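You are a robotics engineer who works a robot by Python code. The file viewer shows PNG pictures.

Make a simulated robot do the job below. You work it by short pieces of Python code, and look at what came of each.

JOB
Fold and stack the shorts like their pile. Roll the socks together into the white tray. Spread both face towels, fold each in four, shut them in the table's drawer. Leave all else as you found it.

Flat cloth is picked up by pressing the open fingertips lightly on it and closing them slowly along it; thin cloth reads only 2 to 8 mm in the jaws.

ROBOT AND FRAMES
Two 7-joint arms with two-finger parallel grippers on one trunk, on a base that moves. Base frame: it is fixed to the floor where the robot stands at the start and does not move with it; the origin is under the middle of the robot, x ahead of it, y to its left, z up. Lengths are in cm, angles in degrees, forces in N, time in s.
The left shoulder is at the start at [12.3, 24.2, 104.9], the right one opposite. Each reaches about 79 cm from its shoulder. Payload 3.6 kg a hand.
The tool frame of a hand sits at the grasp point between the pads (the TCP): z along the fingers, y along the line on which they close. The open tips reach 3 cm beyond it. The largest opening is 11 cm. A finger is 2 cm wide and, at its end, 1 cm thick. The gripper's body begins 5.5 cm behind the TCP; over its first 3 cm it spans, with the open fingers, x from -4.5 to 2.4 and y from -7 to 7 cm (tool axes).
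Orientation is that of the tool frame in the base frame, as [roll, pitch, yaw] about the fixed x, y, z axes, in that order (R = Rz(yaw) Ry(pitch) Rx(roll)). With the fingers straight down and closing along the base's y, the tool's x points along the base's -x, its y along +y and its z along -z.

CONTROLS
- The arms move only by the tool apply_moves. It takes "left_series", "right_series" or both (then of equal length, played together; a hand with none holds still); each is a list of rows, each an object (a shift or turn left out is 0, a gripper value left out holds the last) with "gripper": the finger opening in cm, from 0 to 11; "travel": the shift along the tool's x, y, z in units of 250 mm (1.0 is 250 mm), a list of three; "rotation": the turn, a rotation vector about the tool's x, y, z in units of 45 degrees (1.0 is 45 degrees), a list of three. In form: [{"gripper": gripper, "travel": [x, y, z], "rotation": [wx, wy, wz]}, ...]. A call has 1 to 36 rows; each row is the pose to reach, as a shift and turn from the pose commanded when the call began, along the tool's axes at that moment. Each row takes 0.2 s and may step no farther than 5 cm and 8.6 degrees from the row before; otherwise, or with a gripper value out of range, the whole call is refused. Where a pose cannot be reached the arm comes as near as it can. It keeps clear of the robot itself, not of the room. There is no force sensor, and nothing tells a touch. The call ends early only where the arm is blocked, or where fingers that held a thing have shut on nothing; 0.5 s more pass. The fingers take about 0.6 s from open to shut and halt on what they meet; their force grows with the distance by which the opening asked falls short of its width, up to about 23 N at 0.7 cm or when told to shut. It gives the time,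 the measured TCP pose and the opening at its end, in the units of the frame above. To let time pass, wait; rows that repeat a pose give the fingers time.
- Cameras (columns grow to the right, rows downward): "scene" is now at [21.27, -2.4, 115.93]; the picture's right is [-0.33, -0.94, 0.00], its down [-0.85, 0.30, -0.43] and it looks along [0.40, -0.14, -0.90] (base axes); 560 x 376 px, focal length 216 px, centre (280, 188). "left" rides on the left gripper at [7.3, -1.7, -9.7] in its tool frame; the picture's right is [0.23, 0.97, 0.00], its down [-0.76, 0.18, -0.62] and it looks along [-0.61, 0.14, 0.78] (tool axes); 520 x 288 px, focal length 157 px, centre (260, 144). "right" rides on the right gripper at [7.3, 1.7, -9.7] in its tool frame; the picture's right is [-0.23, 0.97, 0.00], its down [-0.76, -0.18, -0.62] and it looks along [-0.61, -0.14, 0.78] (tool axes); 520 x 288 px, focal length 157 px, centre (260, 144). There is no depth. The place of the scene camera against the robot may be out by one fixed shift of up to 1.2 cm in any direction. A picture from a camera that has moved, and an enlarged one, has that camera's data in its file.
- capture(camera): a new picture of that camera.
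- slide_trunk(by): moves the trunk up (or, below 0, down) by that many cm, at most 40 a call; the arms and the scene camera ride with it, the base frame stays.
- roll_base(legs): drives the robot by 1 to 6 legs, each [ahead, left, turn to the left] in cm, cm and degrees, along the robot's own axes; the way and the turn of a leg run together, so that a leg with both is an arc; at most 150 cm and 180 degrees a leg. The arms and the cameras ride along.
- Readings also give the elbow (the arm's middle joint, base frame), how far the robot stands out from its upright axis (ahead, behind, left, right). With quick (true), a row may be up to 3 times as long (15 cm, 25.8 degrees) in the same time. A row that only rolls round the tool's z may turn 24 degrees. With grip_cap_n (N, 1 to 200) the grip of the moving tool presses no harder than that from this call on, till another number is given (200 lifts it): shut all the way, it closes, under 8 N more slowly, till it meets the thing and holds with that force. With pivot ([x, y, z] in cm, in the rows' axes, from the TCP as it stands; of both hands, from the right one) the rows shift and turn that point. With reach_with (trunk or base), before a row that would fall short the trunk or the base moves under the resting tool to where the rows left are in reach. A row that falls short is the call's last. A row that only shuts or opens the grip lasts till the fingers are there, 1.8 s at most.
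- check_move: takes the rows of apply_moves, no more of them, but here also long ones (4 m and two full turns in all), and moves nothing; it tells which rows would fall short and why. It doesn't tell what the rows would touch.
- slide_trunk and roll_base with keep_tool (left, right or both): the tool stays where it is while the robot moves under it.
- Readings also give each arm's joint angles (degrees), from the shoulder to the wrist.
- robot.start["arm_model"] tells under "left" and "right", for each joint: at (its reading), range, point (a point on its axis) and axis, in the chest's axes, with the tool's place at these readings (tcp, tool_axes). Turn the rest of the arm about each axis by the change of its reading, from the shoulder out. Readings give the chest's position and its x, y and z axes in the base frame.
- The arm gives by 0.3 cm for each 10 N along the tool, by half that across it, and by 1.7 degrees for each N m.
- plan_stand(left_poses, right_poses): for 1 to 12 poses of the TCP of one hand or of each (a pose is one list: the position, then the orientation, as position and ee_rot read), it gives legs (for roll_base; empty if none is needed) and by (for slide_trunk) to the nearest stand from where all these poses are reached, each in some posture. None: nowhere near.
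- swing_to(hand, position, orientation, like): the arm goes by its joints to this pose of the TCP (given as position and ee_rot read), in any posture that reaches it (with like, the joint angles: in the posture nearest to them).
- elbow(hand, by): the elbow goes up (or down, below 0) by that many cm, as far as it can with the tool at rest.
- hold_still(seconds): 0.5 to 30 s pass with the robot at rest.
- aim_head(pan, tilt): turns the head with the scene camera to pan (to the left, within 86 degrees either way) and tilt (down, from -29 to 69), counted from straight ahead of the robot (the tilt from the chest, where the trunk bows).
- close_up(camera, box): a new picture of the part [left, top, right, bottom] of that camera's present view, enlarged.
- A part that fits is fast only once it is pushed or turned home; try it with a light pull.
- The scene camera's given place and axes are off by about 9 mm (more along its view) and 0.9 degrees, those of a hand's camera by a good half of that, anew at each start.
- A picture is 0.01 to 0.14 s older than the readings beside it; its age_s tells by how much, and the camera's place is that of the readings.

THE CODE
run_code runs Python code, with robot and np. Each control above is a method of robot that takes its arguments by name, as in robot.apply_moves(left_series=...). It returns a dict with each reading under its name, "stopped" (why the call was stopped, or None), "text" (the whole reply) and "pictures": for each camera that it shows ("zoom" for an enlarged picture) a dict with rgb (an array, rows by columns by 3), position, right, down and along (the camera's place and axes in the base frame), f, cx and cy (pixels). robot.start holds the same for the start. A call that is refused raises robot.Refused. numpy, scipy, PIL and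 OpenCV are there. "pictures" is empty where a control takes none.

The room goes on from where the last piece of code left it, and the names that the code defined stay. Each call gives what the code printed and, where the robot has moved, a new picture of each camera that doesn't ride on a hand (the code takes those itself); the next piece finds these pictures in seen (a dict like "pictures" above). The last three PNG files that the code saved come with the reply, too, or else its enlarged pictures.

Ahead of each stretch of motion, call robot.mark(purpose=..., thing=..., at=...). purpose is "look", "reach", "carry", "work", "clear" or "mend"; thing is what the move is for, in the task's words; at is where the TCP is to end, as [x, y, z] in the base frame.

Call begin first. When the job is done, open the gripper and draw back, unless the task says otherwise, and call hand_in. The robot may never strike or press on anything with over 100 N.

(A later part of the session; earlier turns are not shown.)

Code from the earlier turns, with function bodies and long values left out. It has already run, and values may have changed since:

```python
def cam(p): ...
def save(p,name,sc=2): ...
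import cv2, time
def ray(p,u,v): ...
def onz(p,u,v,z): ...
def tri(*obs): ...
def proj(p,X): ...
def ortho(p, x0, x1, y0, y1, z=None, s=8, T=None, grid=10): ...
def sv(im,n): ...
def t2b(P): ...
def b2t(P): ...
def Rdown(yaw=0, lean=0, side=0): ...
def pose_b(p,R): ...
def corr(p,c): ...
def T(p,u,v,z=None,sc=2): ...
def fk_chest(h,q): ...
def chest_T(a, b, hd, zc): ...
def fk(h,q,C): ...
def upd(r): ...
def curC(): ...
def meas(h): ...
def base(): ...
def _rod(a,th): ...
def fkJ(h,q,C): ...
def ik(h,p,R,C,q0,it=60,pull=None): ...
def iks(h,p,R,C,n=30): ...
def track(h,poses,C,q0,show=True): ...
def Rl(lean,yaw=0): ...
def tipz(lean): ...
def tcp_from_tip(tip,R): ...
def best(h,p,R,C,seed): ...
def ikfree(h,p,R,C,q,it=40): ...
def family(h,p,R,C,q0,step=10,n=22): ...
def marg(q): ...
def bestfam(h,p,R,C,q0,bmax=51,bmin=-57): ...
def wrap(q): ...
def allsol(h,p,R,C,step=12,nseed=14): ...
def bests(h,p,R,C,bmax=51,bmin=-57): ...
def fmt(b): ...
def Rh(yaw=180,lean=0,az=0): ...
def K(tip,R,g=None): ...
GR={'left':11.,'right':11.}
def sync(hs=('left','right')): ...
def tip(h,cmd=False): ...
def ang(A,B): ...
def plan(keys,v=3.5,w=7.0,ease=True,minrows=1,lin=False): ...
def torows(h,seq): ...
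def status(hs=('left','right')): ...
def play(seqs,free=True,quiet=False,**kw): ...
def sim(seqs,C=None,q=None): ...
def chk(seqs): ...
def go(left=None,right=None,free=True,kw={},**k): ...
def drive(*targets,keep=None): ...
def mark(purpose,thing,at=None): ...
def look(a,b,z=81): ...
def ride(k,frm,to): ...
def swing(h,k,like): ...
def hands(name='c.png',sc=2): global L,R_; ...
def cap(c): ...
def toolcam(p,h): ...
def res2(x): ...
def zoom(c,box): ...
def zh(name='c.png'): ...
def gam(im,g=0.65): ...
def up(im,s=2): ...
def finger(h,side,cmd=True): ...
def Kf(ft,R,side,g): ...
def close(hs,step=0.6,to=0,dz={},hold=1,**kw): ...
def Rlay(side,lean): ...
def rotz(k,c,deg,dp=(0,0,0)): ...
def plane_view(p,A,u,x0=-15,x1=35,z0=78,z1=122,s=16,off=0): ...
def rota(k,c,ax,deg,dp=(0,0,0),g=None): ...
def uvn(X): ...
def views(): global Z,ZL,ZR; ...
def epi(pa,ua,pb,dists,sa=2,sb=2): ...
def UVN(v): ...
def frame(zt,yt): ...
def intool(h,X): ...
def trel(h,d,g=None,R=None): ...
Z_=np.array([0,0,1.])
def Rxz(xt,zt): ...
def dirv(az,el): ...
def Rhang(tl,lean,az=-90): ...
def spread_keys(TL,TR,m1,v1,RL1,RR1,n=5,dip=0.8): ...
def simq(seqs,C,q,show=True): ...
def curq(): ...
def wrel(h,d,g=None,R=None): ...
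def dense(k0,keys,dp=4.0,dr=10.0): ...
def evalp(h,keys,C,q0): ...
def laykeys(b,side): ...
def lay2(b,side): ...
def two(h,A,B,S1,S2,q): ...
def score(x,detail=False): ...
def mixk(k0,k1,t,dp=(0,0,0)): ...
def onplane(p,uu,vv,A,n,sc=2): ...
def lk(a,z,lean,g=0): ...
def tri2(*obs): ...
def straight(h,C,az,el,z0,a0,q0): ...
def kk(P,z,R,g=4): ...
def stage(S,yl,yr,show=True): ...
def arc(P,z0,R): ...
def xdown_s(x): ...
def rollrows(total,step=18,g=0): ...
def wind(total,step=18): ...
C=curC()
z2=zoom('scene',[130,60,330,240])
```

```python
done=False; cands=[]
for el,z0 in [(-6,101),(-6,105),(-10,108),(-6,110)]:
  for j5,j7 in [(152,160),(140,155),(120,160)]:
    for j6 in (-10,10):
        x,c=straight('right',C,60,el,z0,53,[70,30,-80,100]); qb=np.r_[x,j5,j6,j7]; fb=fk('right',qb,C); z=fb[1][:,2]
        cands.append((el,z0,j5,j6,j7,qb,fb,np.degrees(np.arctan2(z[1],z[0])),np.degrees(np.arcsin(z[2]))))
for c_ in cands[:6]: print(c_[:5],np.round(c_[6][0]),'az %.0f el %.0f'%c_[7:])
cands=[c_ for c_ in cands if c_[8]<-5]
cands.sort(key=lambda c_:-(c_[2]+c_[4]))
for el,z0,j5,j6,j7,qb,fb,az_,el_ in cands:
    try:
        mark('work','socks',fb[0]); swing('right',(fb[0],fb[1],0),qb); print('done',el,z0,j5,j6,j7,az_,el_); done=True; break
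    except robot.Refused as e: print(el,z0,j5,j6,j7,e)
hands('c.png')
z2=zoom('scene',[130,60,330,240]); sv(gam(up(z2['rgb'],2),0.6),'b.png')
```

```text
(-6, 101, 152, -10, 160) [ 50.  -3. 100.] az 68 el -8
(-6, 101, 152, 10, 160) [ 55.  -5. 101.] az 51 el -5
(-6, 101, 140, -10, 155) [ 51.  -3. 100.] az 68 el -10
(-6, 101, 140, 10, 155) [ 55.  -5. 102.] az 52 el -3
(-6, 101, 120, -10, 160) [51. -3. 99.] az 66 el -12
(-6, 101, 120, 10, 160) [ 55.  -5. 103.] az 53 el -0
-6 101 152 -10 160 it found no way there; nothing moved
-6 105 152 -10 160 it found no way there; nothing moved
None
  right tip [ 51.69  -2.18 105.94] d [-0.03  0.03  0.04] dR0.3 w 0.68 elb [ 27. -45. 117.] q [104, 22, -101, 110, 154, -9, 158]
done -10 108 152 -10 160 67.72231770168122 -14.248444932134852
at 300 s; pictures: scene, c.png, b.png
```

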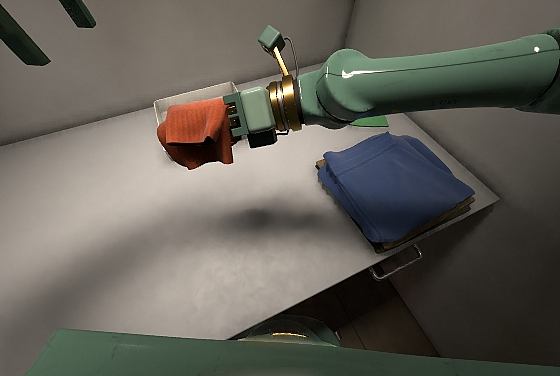

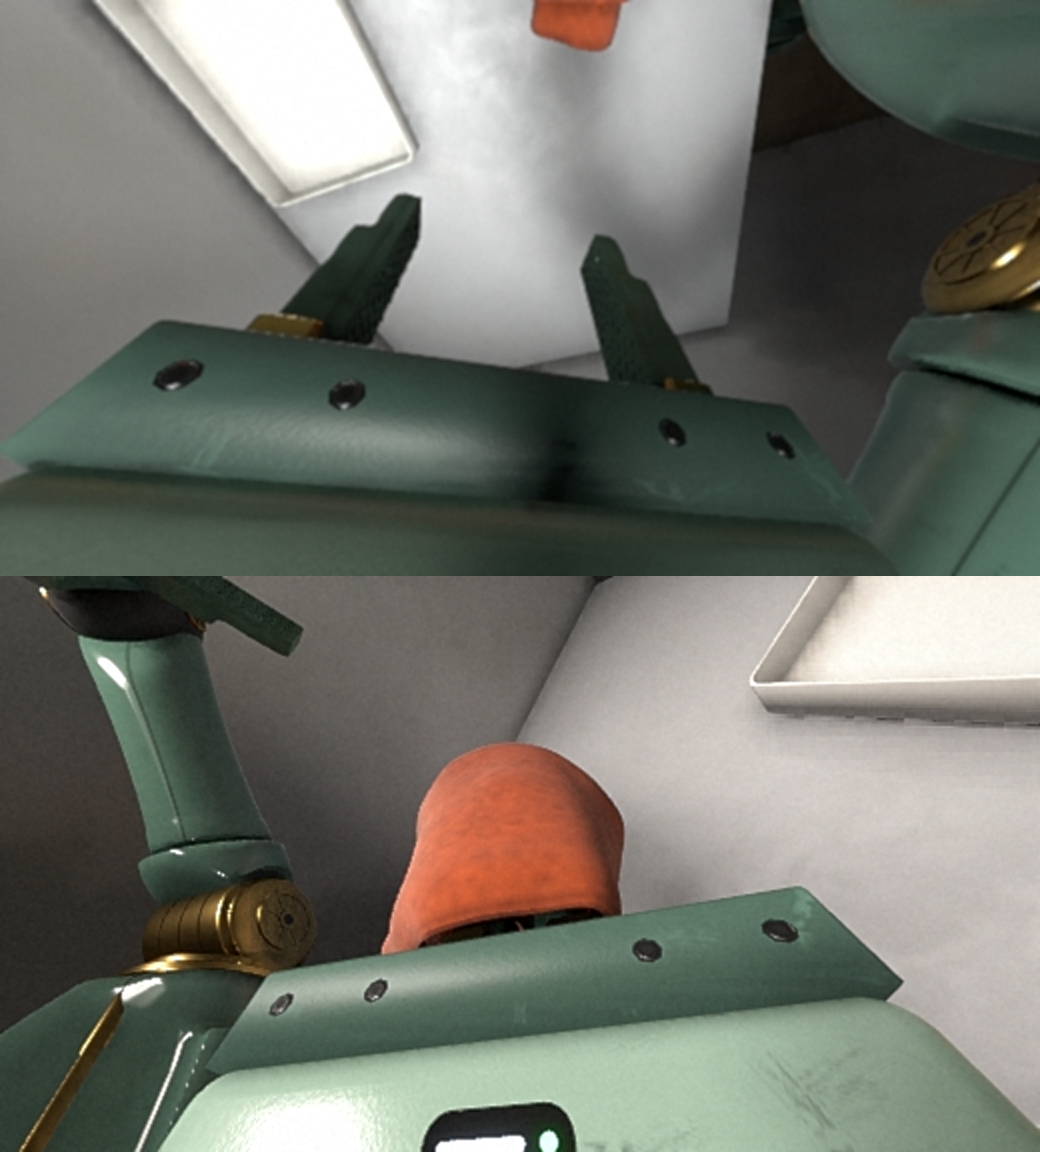

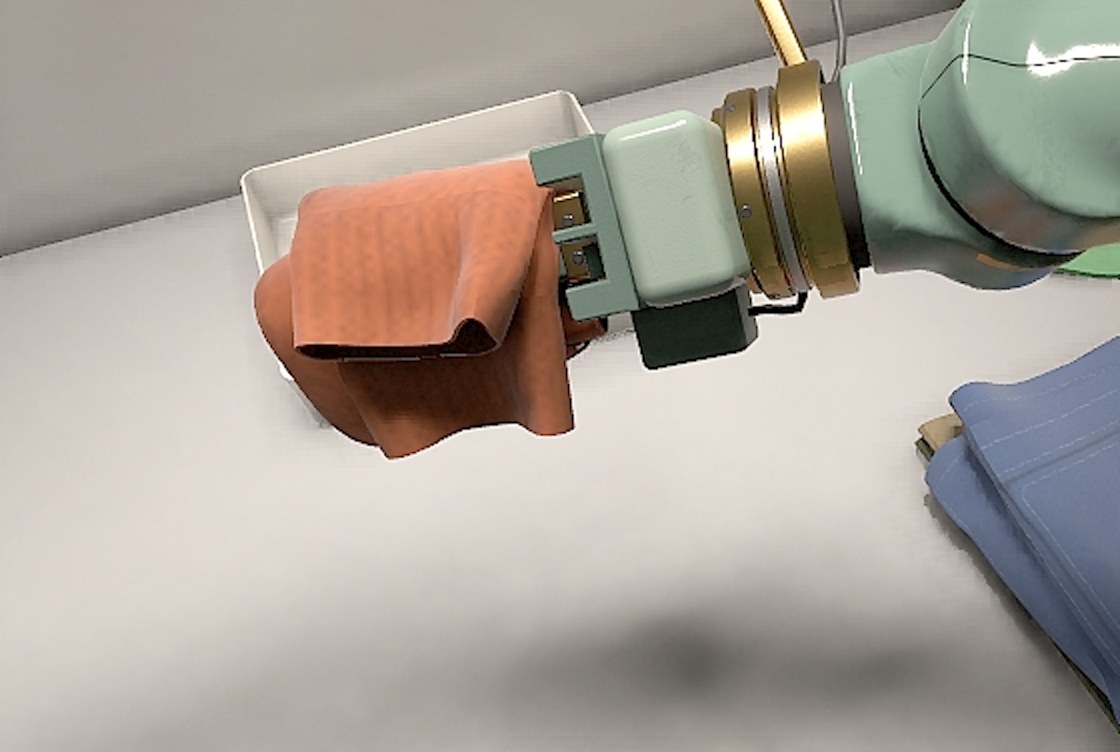

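```python
TB,RB=meas('right'); d=RB[:,2]
far=np.cross(d,Z_); far/=np.linalg.norm(far); upv=np.cross(far,d)
print('d',d,'far',far,'up',upv,'xB',RB[:,0]@far,RB[:,0]@upv)
def RAroll(lean,back,d=d,far=far,upv=upv):
    z=-upv*np.cos(np.radians(lean))-far*np.sin(np.radians(lean))
    z=z*np.cos(np.radians(back))-d*np.sin(np.radians(back))
    x=-d-(-d@z)*z; return Rxz(x,z)
RA2=RAroll(20,12); print(np.round(RA2,2))
cen=TB+1.8*d-0.6*far-0.2*upv
pre=cen-7.0*RA2[:,2]
s=plan(dict(left=[K(pre,RA2,9)]),v=2.0); sim(s); chk(s)
```

```text
d [ 0.37  0.9  -0.24] far [ 0.92 -0.38  0.  ] up [0.09 0.22 0.97] xB 0.6269913607224156 0.779026208531814
[[-0.28 -0.84 -0.47]
 [-0.86  0.43 -0.27]
 [ 0.43  0.33 -0.84]]
   left 0 [ 57.   6. 119.] [ 151.   51. -113.  106.  -96.  124.  -84.] err0.0 elb [ 50.  33. 131.]
   left 1 [ 57.   5. 118.] [ 148.   51. -111.  104.  -93.  122.  -82.] err0.0 elb [ 50.  33. 130.]
   left 2 [ 56.   4. 117.] [ 144.   51. -109.  103.  -88.  119.  -79.] err0.0 elb [ 51.  32. 129.]
   left 3 [ 56.   2. 116.] [ 140.   51. -107.  101.  -84.  116.  -77.] err0.0 elb [ 52.  32. 128.]
   left 4 [ 56.   1. 116.] [ 136.   51. -105.  100.  -79.  113.  -75.] err0.0 elb [ 53.  32. 127.]
   left 5 [ 56.   0. 115.] [ 133.   52. -104.   99.  -75.  110.  -73.] err0.0 elb [ 53.  31. 126.]
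   left 6 [ 55.  -0. 114.] [ 131.   52. -104.   99.  -73.  109.  -72.] err0.0 elb [ 54.  31. 126.]
   left max elbow b 33 min 31, minz 126 maxerr 0.0 minmarg 19
every row is in reach
at 300 s; pictures: scene
```

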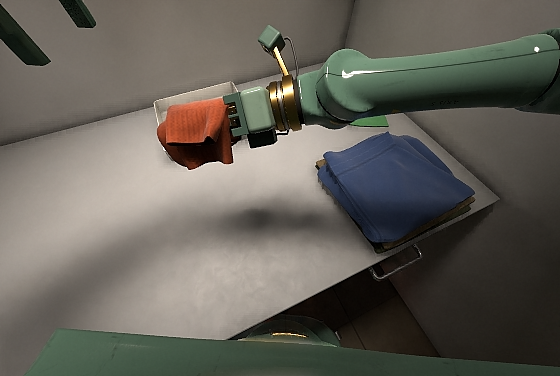

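```python
mark('reach','socks',cen)
play(s)
L_=cap('left'); p=cap('scene')
im=up(L_['rgb'],2).copy()
def mk(im,p,X,sc=2,col=(0,255,255)):
    uv=proj(p,t2b(X)); cv2.circle(im,(int(uv[0]*sc),int(uv[1]*sc)),3,col,-1)
for ax_ in (-5,-2,0,2,5):
    for f_ in (-4,-2,0,2,4): mk(im,L_,TB+ax_*d+f_*far,col=(0,255,255) if f_ else (255,255,0))
sv(im,'c.png')
z2=zoom('scene',[110,40,310,220]); sv(gam(up(z2['rgb'],2),0.6),'b.png')
```

```text
rows 7 t 301.7
  left tip [ 54.06  -1.29 111.89] d [ 0.07 -0.08 -0.03] dR0.5 w 8.87 elb [ 54.  31. 126.] q [131, 51, -103, 99, -74, 109, -71]
at 302 s; pictures: scene, c.png, b.png
```

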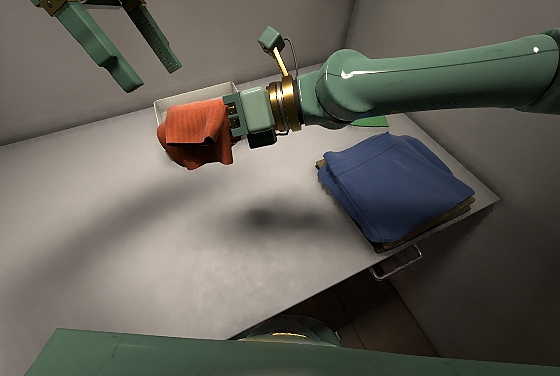

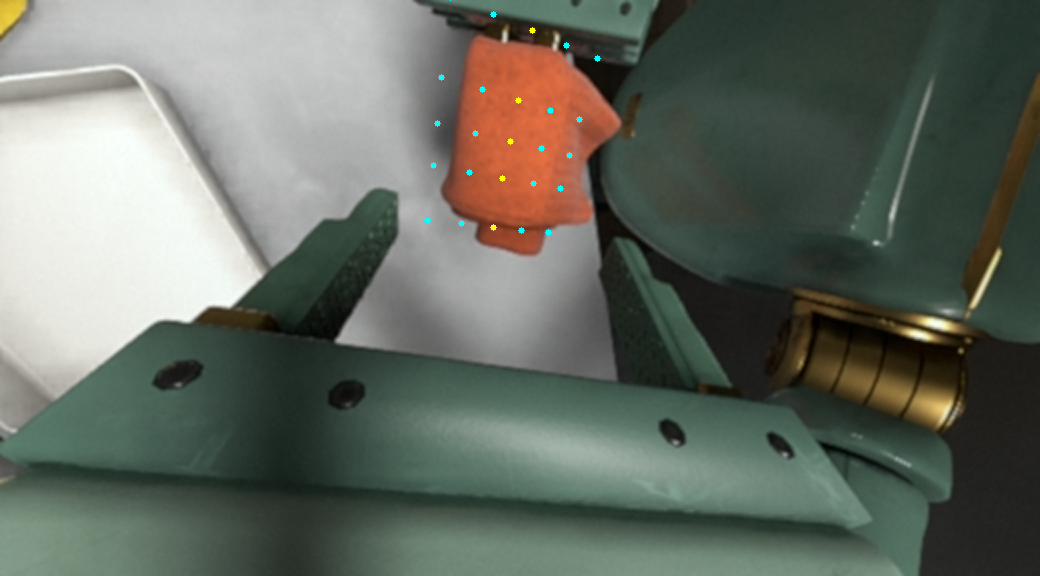

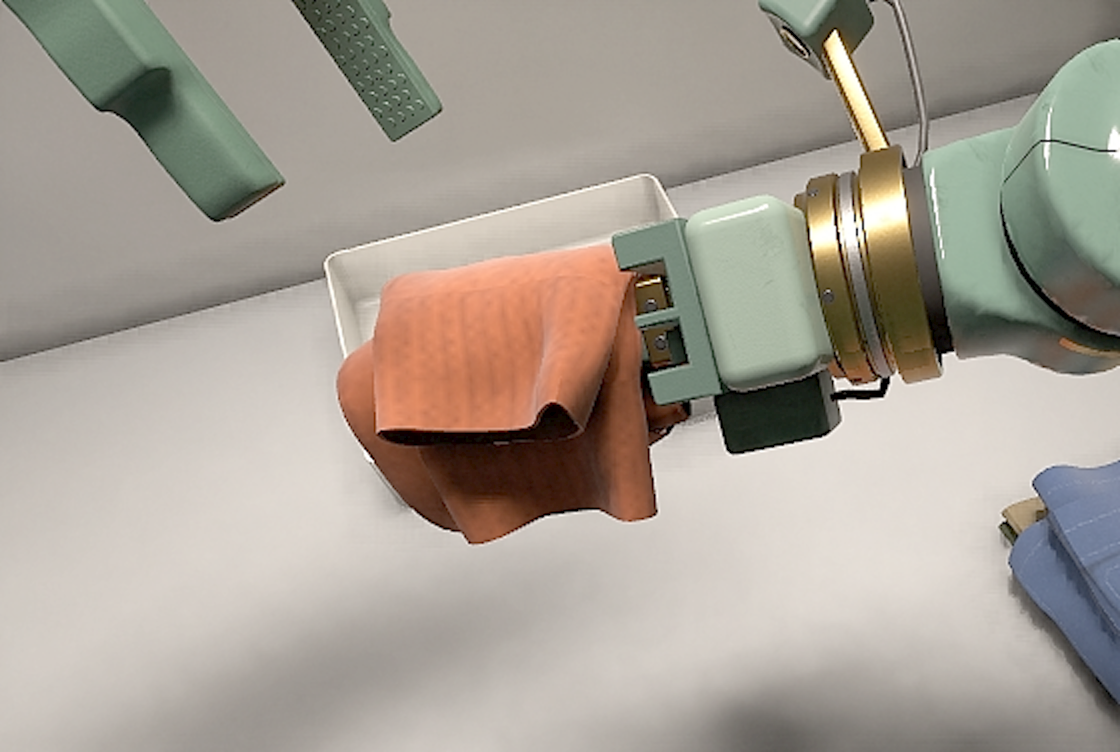

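```python
cen=TB+1.6*d-0.5*far
grip=cen+2.2*RA2[:,2]
s=plan(dict(left=[K(grip,RA2,9)]),v=1.8); chk(s)
play(s,free=False)
s=plan(dict(left=[K(grip,RA2,2.4)]),minrows=4)
play(s,free=False,grip_cap_n=3)
L_=cap('left'); sv(up(L_['rgb'],2),'c.png')
z2=zoom('scene',[110,40,310,220]); sv(gam(up(z2['rgb'],2),0.6),'b.png')
```

```text
every row is in reach
rows 7 t 303.6
  left tip [ 49.6   -3.8  104.43] d [-0.09  0.03 -0.01] dR0.3 w 8.87 elb [ 55.  31. 123.] q [122, 52, -103, 112, -72, 90, -58]
rows 4 t 306.6
  left tip [ 49.69  -3.81 104.42] d [ 0.02  0.02 -0.02] dR0.2 w 5.75 elb [ 55.  31. 123.] q [122, 52, -103, 111, -72, 91, -58]
at 307 s; pictures: scene, c.png, b.png
```

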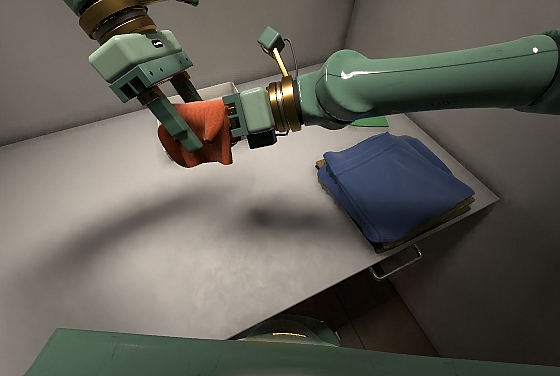

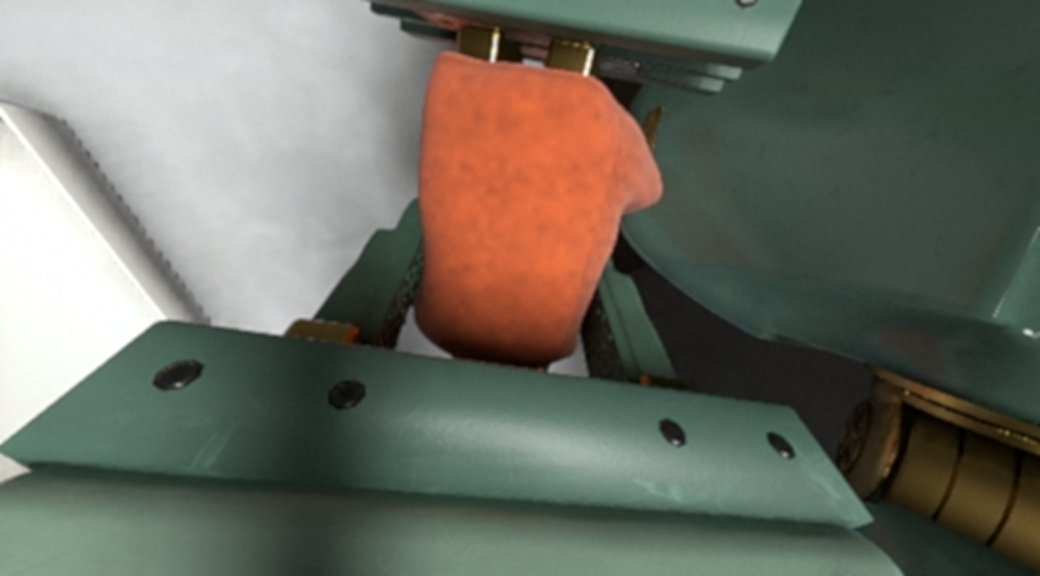

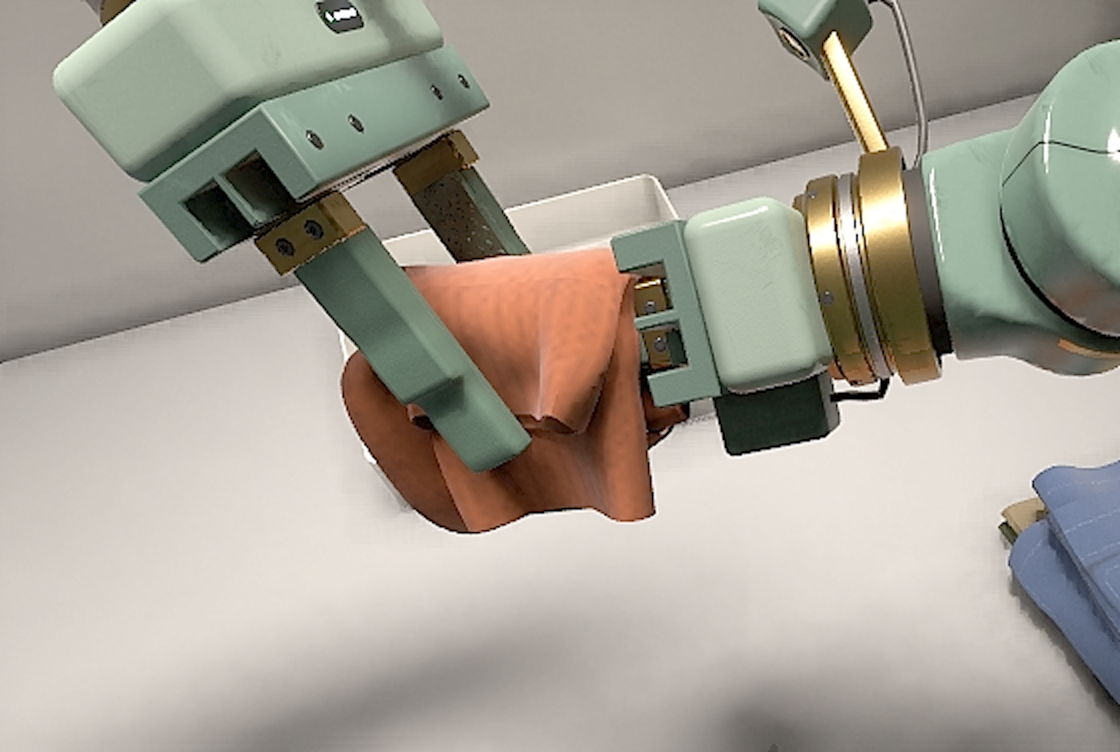

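```python
r=robot.capture(camera='left'); upd(r); print(r['text'][:400]); status()
L_=cap('left'); sv(up(L_['rgb'],2),'c.png')
z2=zoom('scene',[110,40,310,220]); sv(gam(up(z2['rgb'],2),0.6),'b.png')
```

```text
taken
  left tip [ 49.69  -3.81 104.42] d [ 0.02  0.02 -0.02] dR0.2 w 5.75 elb [ 55.  31. 123.] q [122, 52, -103, 111, -72, 91, -58]
  right tip [ 51.62  -2.12 105.89] d [-0.06  0.06 -0.05] dR0.2 w 0.65 elb [ 27. -45. 116.] q [104, 22, -101, 110, 154, -9, 158]
at 309 s; pictures: c.png, b.png
```

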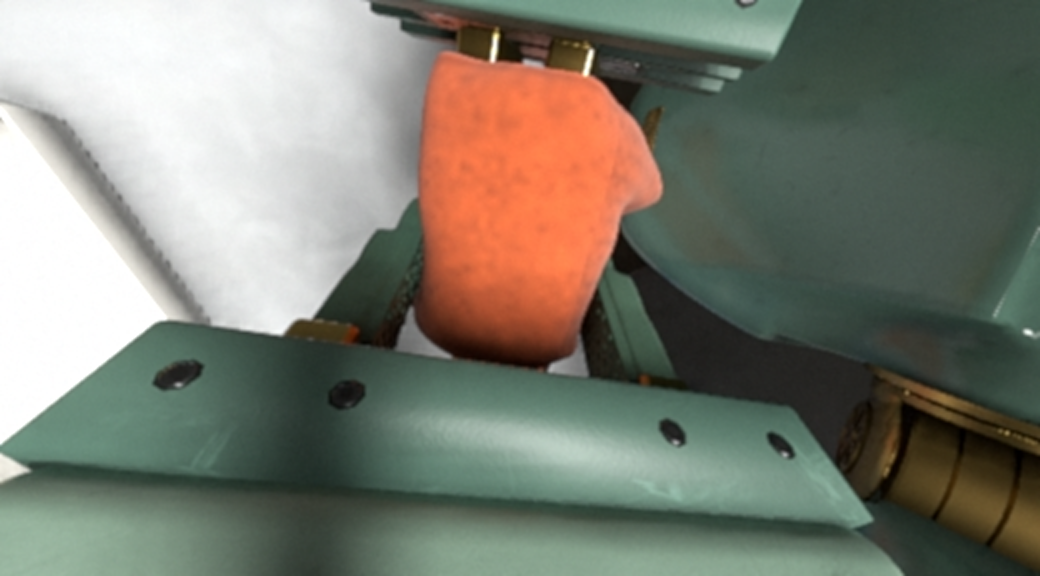

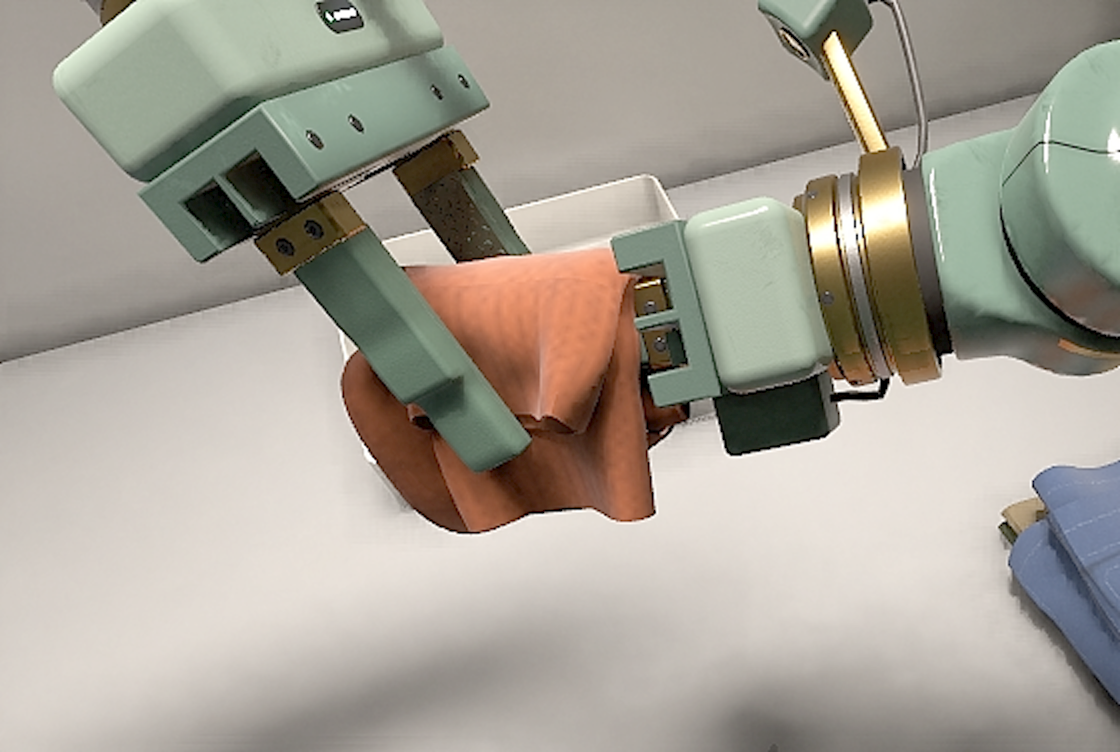

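```python
mark('work','socks',grip+10*d)
r=robot.apply_moves(left_series=[dict(gripper=2.6)],grip_cap_n=5); upd(r); GR['left']=2.6; status(['left'])
r=robot.apply_moves(right_series=[dict(gripper=1.3)]); upd(r); GR['right']=1.3; status()
s=plan(dict(left=[K(grip+4*d,RA2,2.6)]),v=0.7)
play(s,free=False)
hands('c.png')
z2=zoom('scene',[110,40,310,220]); sv(gam(up(z2['rgb'],2),0.6),'b.png')
```

```text
left tip [ 49.71  -3.81 104.4 ] d [ 0.03  0.02 -0.04] dR0.1 w 5.51 elb [ 55.  31. 123.] q [122, 52, -103, 111, -72, 91, -58]
  left tip [ 49.74  -3.83 104.36] d [ 0.06  0.01 -0.08] dR0.2 w 5.71 elb [ 55.  31. 123.] q [122, 52, -103, 112, -72, 91, -58]
  right tip [ 51.55  -2.08 105.92] d [-0.13  0.09 -0.02] dR0.4 w 1.05 elb [ 27. -45. 116.] q [104, 22, -101, 110, 154, -10, 158]
rows 8 t 312.5
  left tip [ 51.15  -0.24 103.43] d [-0.   -0.   -0.03] dR0.1 w 4.32 elb [ 54.  34. 122.] q [122, 58, -105, 112, -75, 95, -64]
at 313 s; pictures: scene, c.png, b.png
```

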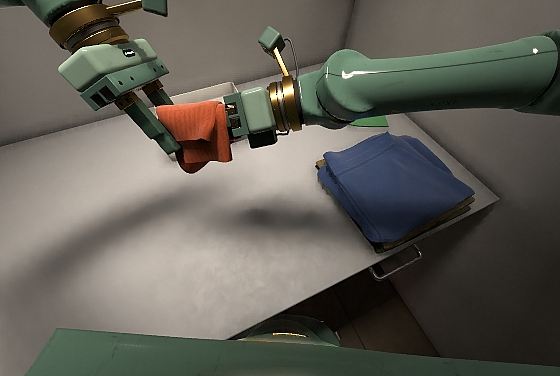

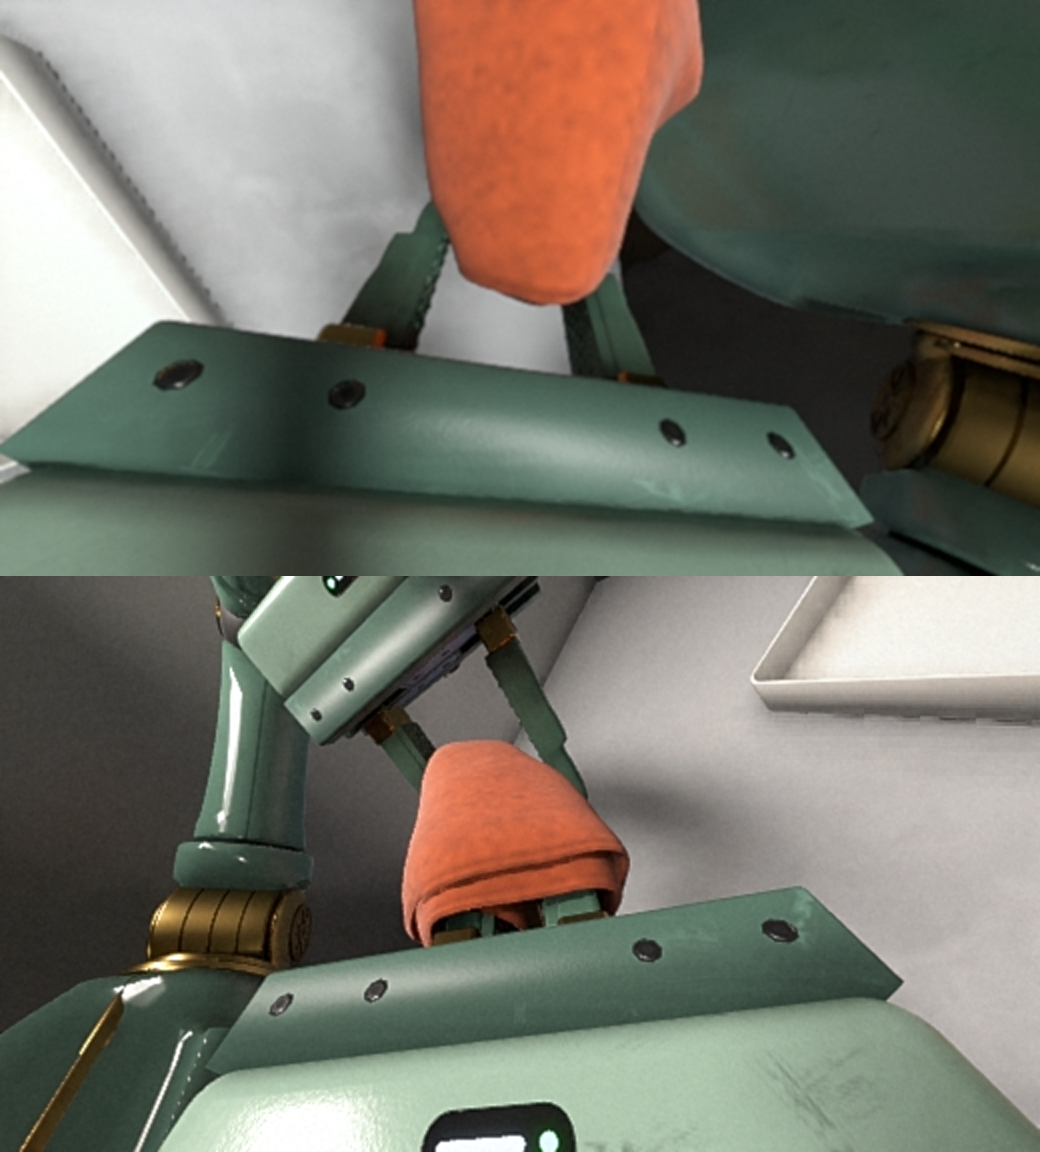

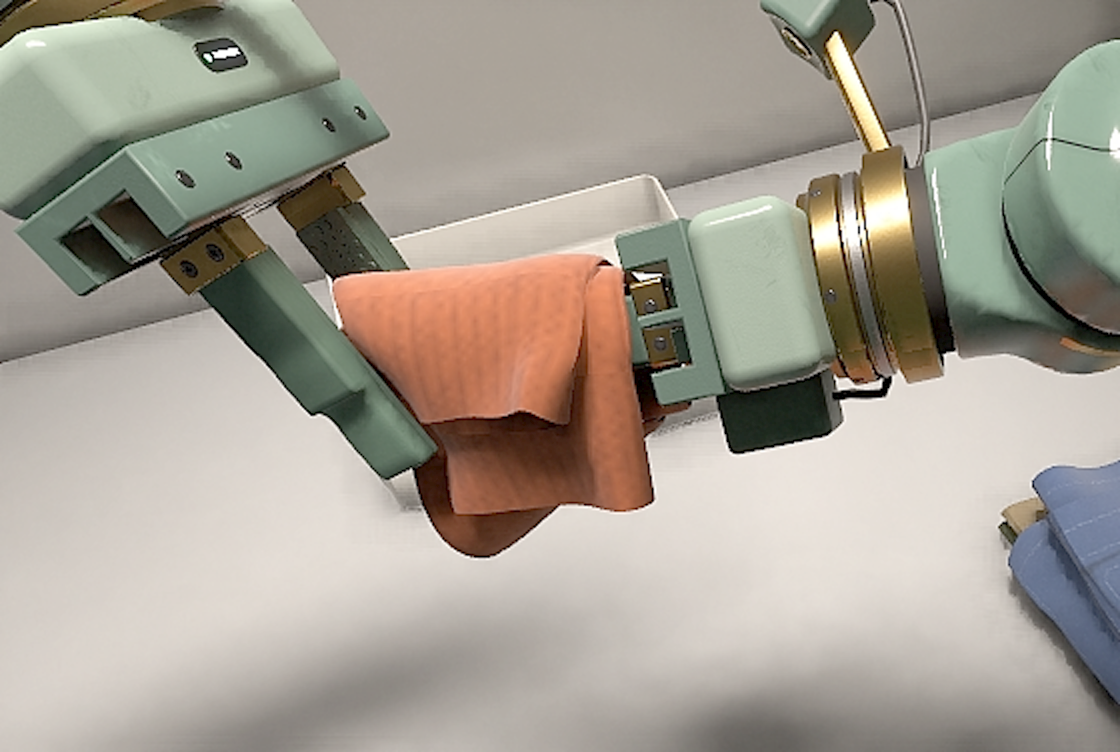

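```python
r=robot.hold_still(seconds=0.5); upd(r); status()
z1=zoom('right',[180,60,340,200]); z3=zoom('left',[180,20,360,200]); sv(gam(np.vstack([up(z1['rgb'],2),up(z3['rgb'],2)]),0.8),'c.png')
z2=zoom('scene',[140,80,270,190]); sv(gam(up(z2['rgb'],2),0.6),'b.png')
```

```text
left tip [ 51.09  -0.27 103.48] d [-0.06 -0.03  0.01] dR0.2 w 2.45 elb [ 54.  33. 122.] q [122, 58, -104, 112, -75, 95, -64]
  right tip [ 51.68  -2.22 105.85] d [-0.01 -0.04 -0.09] dR0.2 w 1.22 elb [ 27. -45. 116.] q [103, 22, -101, 109, 154, -10, 158]
at 315 s; pictures: scene, c.png, b.png
```

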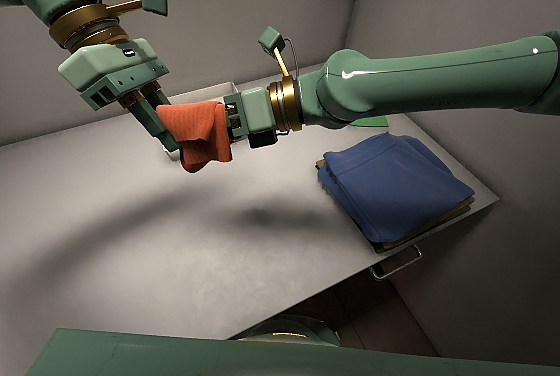

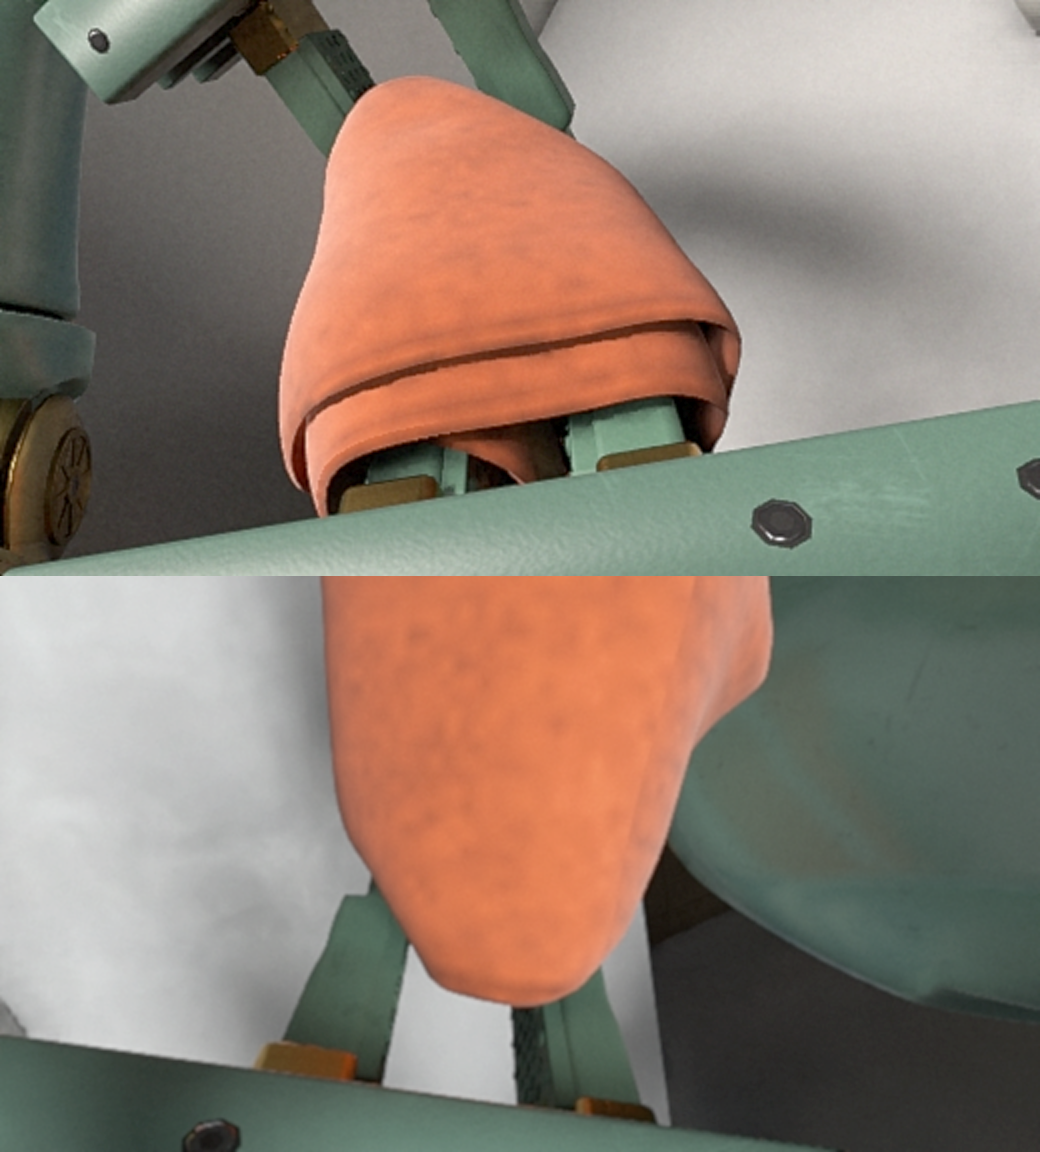

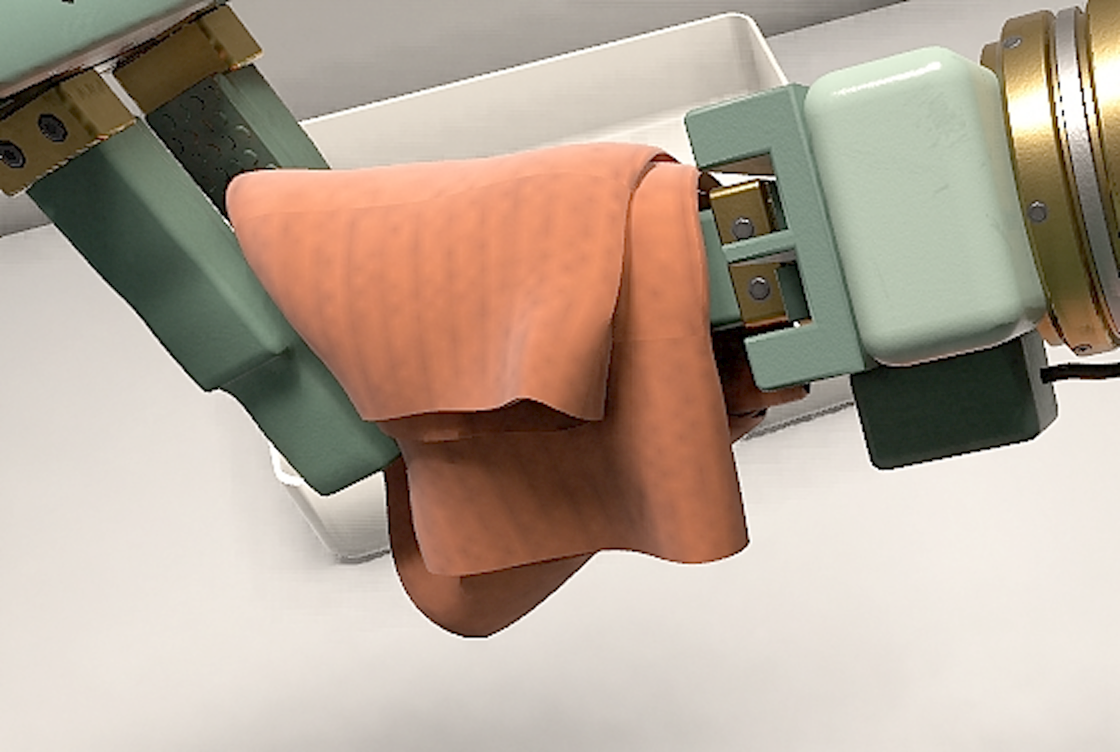

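```python
mark('mend','socks',TB+4.3*d)
cen2=TB+4.35*d-0.4*far
grip2=cen2+3.6*RA2[:,2]
r=robot.apply_moves(left_series=[dict(gripper=6.0)],grip_cap_n=12); upd(r); GR['left']=6.0
s=plan(dict(left=[K(grip2,RA2,6.0)]),v=1.0); play(s,free=False)
L_=cap('left'); sv(up(L_['rgb'],2),'a.png')
s=plan(dict(left=[K(grip2,RA2,0)]),minrows=3); play(s,free=False)
hands('c.png')
z2=zoom('scene',[140,80,270,190]); sv(gam(up(z2['rgb'],2),0.6),'b.png')
```

```text
rows 4 t 321.7
  left tip [ 50.09  -1.76 102.57] d [-0.04  0.01 -0.02] dR0.2 w 5.95 elb [ 54.  32. 121.] q [120, 56, -104, 114, -75, 91, -61]
rows 4 t 323.6
  left tip [ 50.2   -1.76 102.53] d [ 0.07  0.02 -0.06] dR0.2 w 4.25 elb [ 54.  32. 121.] q [120, 56, -104, 114, -75, 91, -60]
at 324 s; pictures: scene, a.png, c.png, b.png
```

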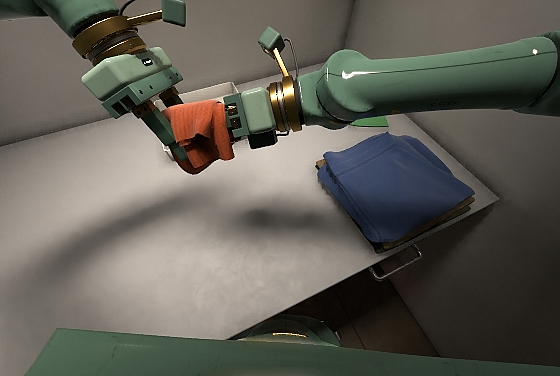

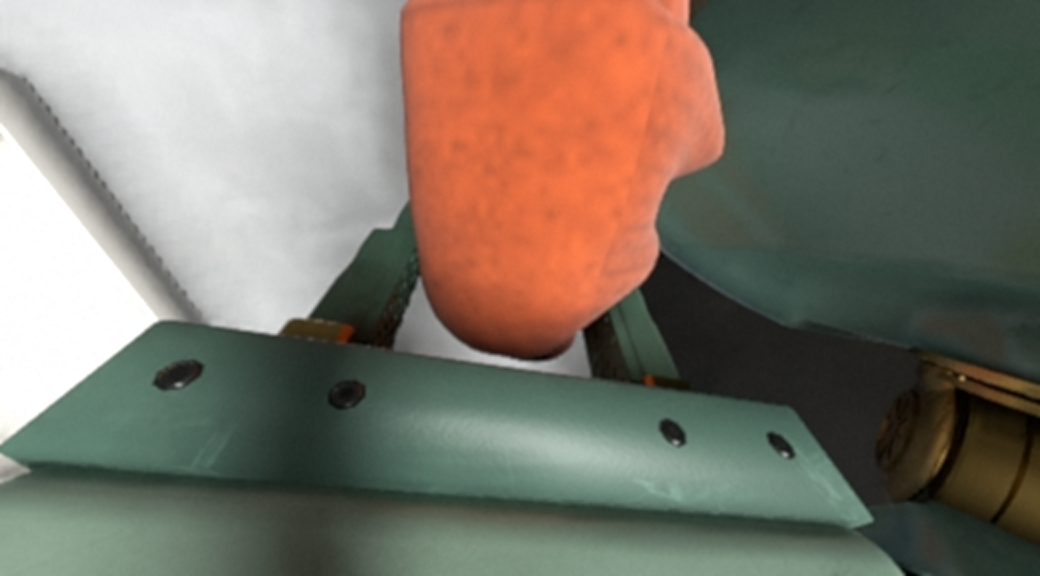

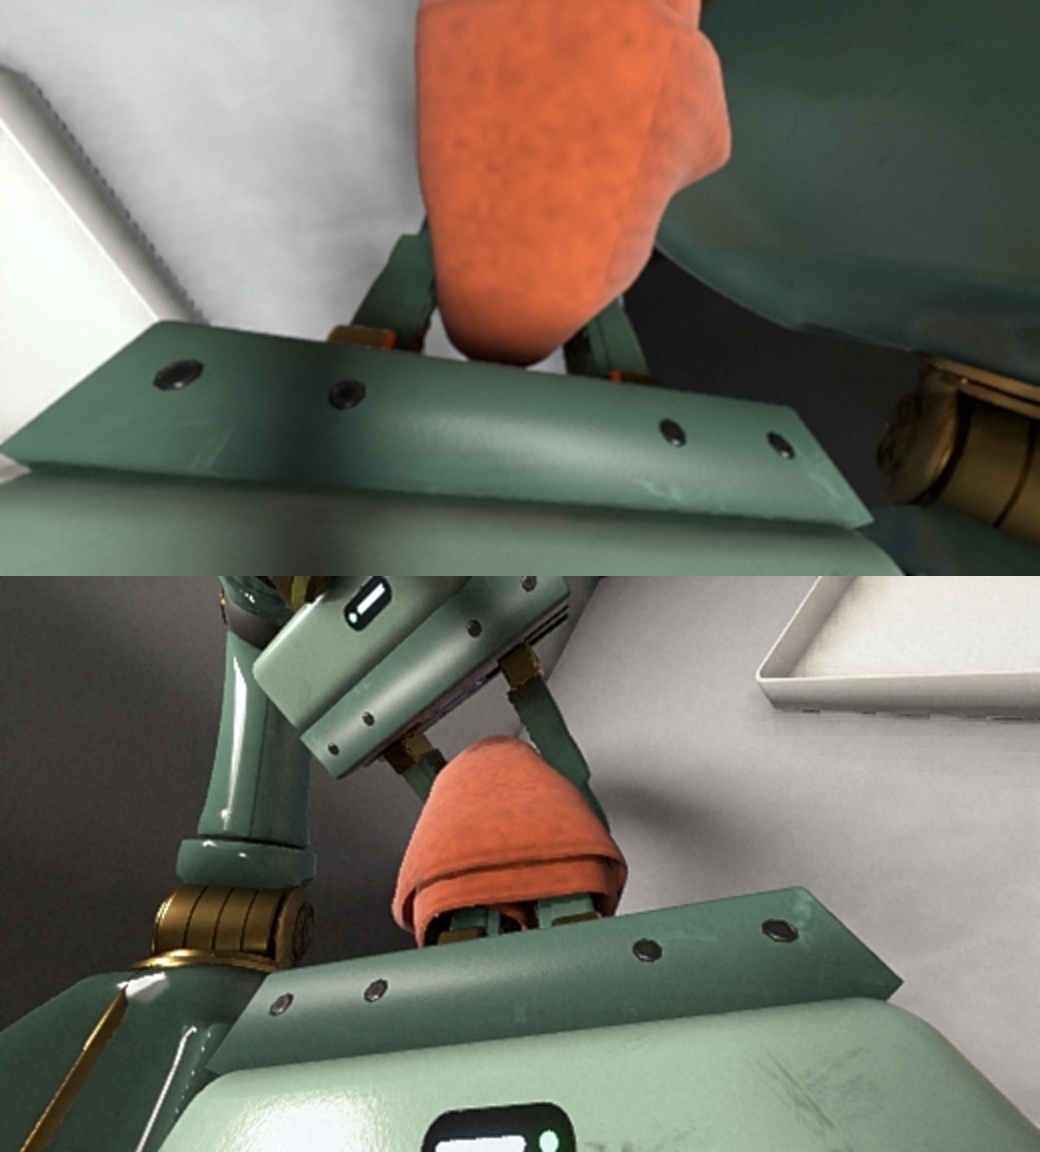

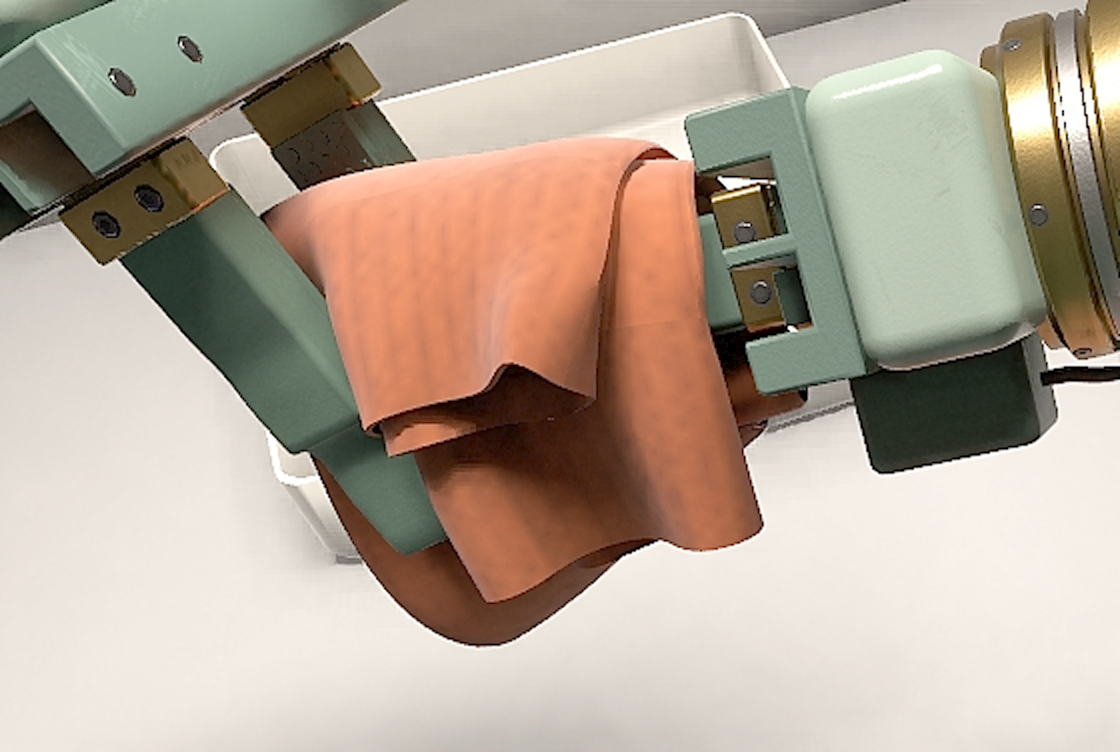

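```python
s=plan(dict(left=[K(grip2+1.2*d,RA2,0)]),v=0.3); play(s,free=False)
status()
hands('c.png')
z2=zoom('scene',[140,80,270,190]); sv(gam(up(z2['rgb'],2),0.6),'b.png')
```

```text
rows 6 t 325.3
  left tip [ 50.51  -0.66 102.25] d [-0.05  0.02 -0.05] dR0.2 w 2.04 elb [ 54.  33. 121.] q [120, 57, -104, 114, -76, 92, -62]
  left tip [ 50.51  -0.66 102.25] d [-0.05  0.02 -0.05] dR0.2 w 2.04 elb [ 54.  33. 121.] q [120, 57, -104, 114, -76, 92, -62]
  right tip [ 51.72  -2.24 105.84] d [ 0.04 -0.07 -0.1 ] dR0.2 w 1.19 elb [ 27. -45. 116.] q [104, 22, -101, 109, 154, -10, 158]
at 326 s; pictures: scene, c.png, b.png
```

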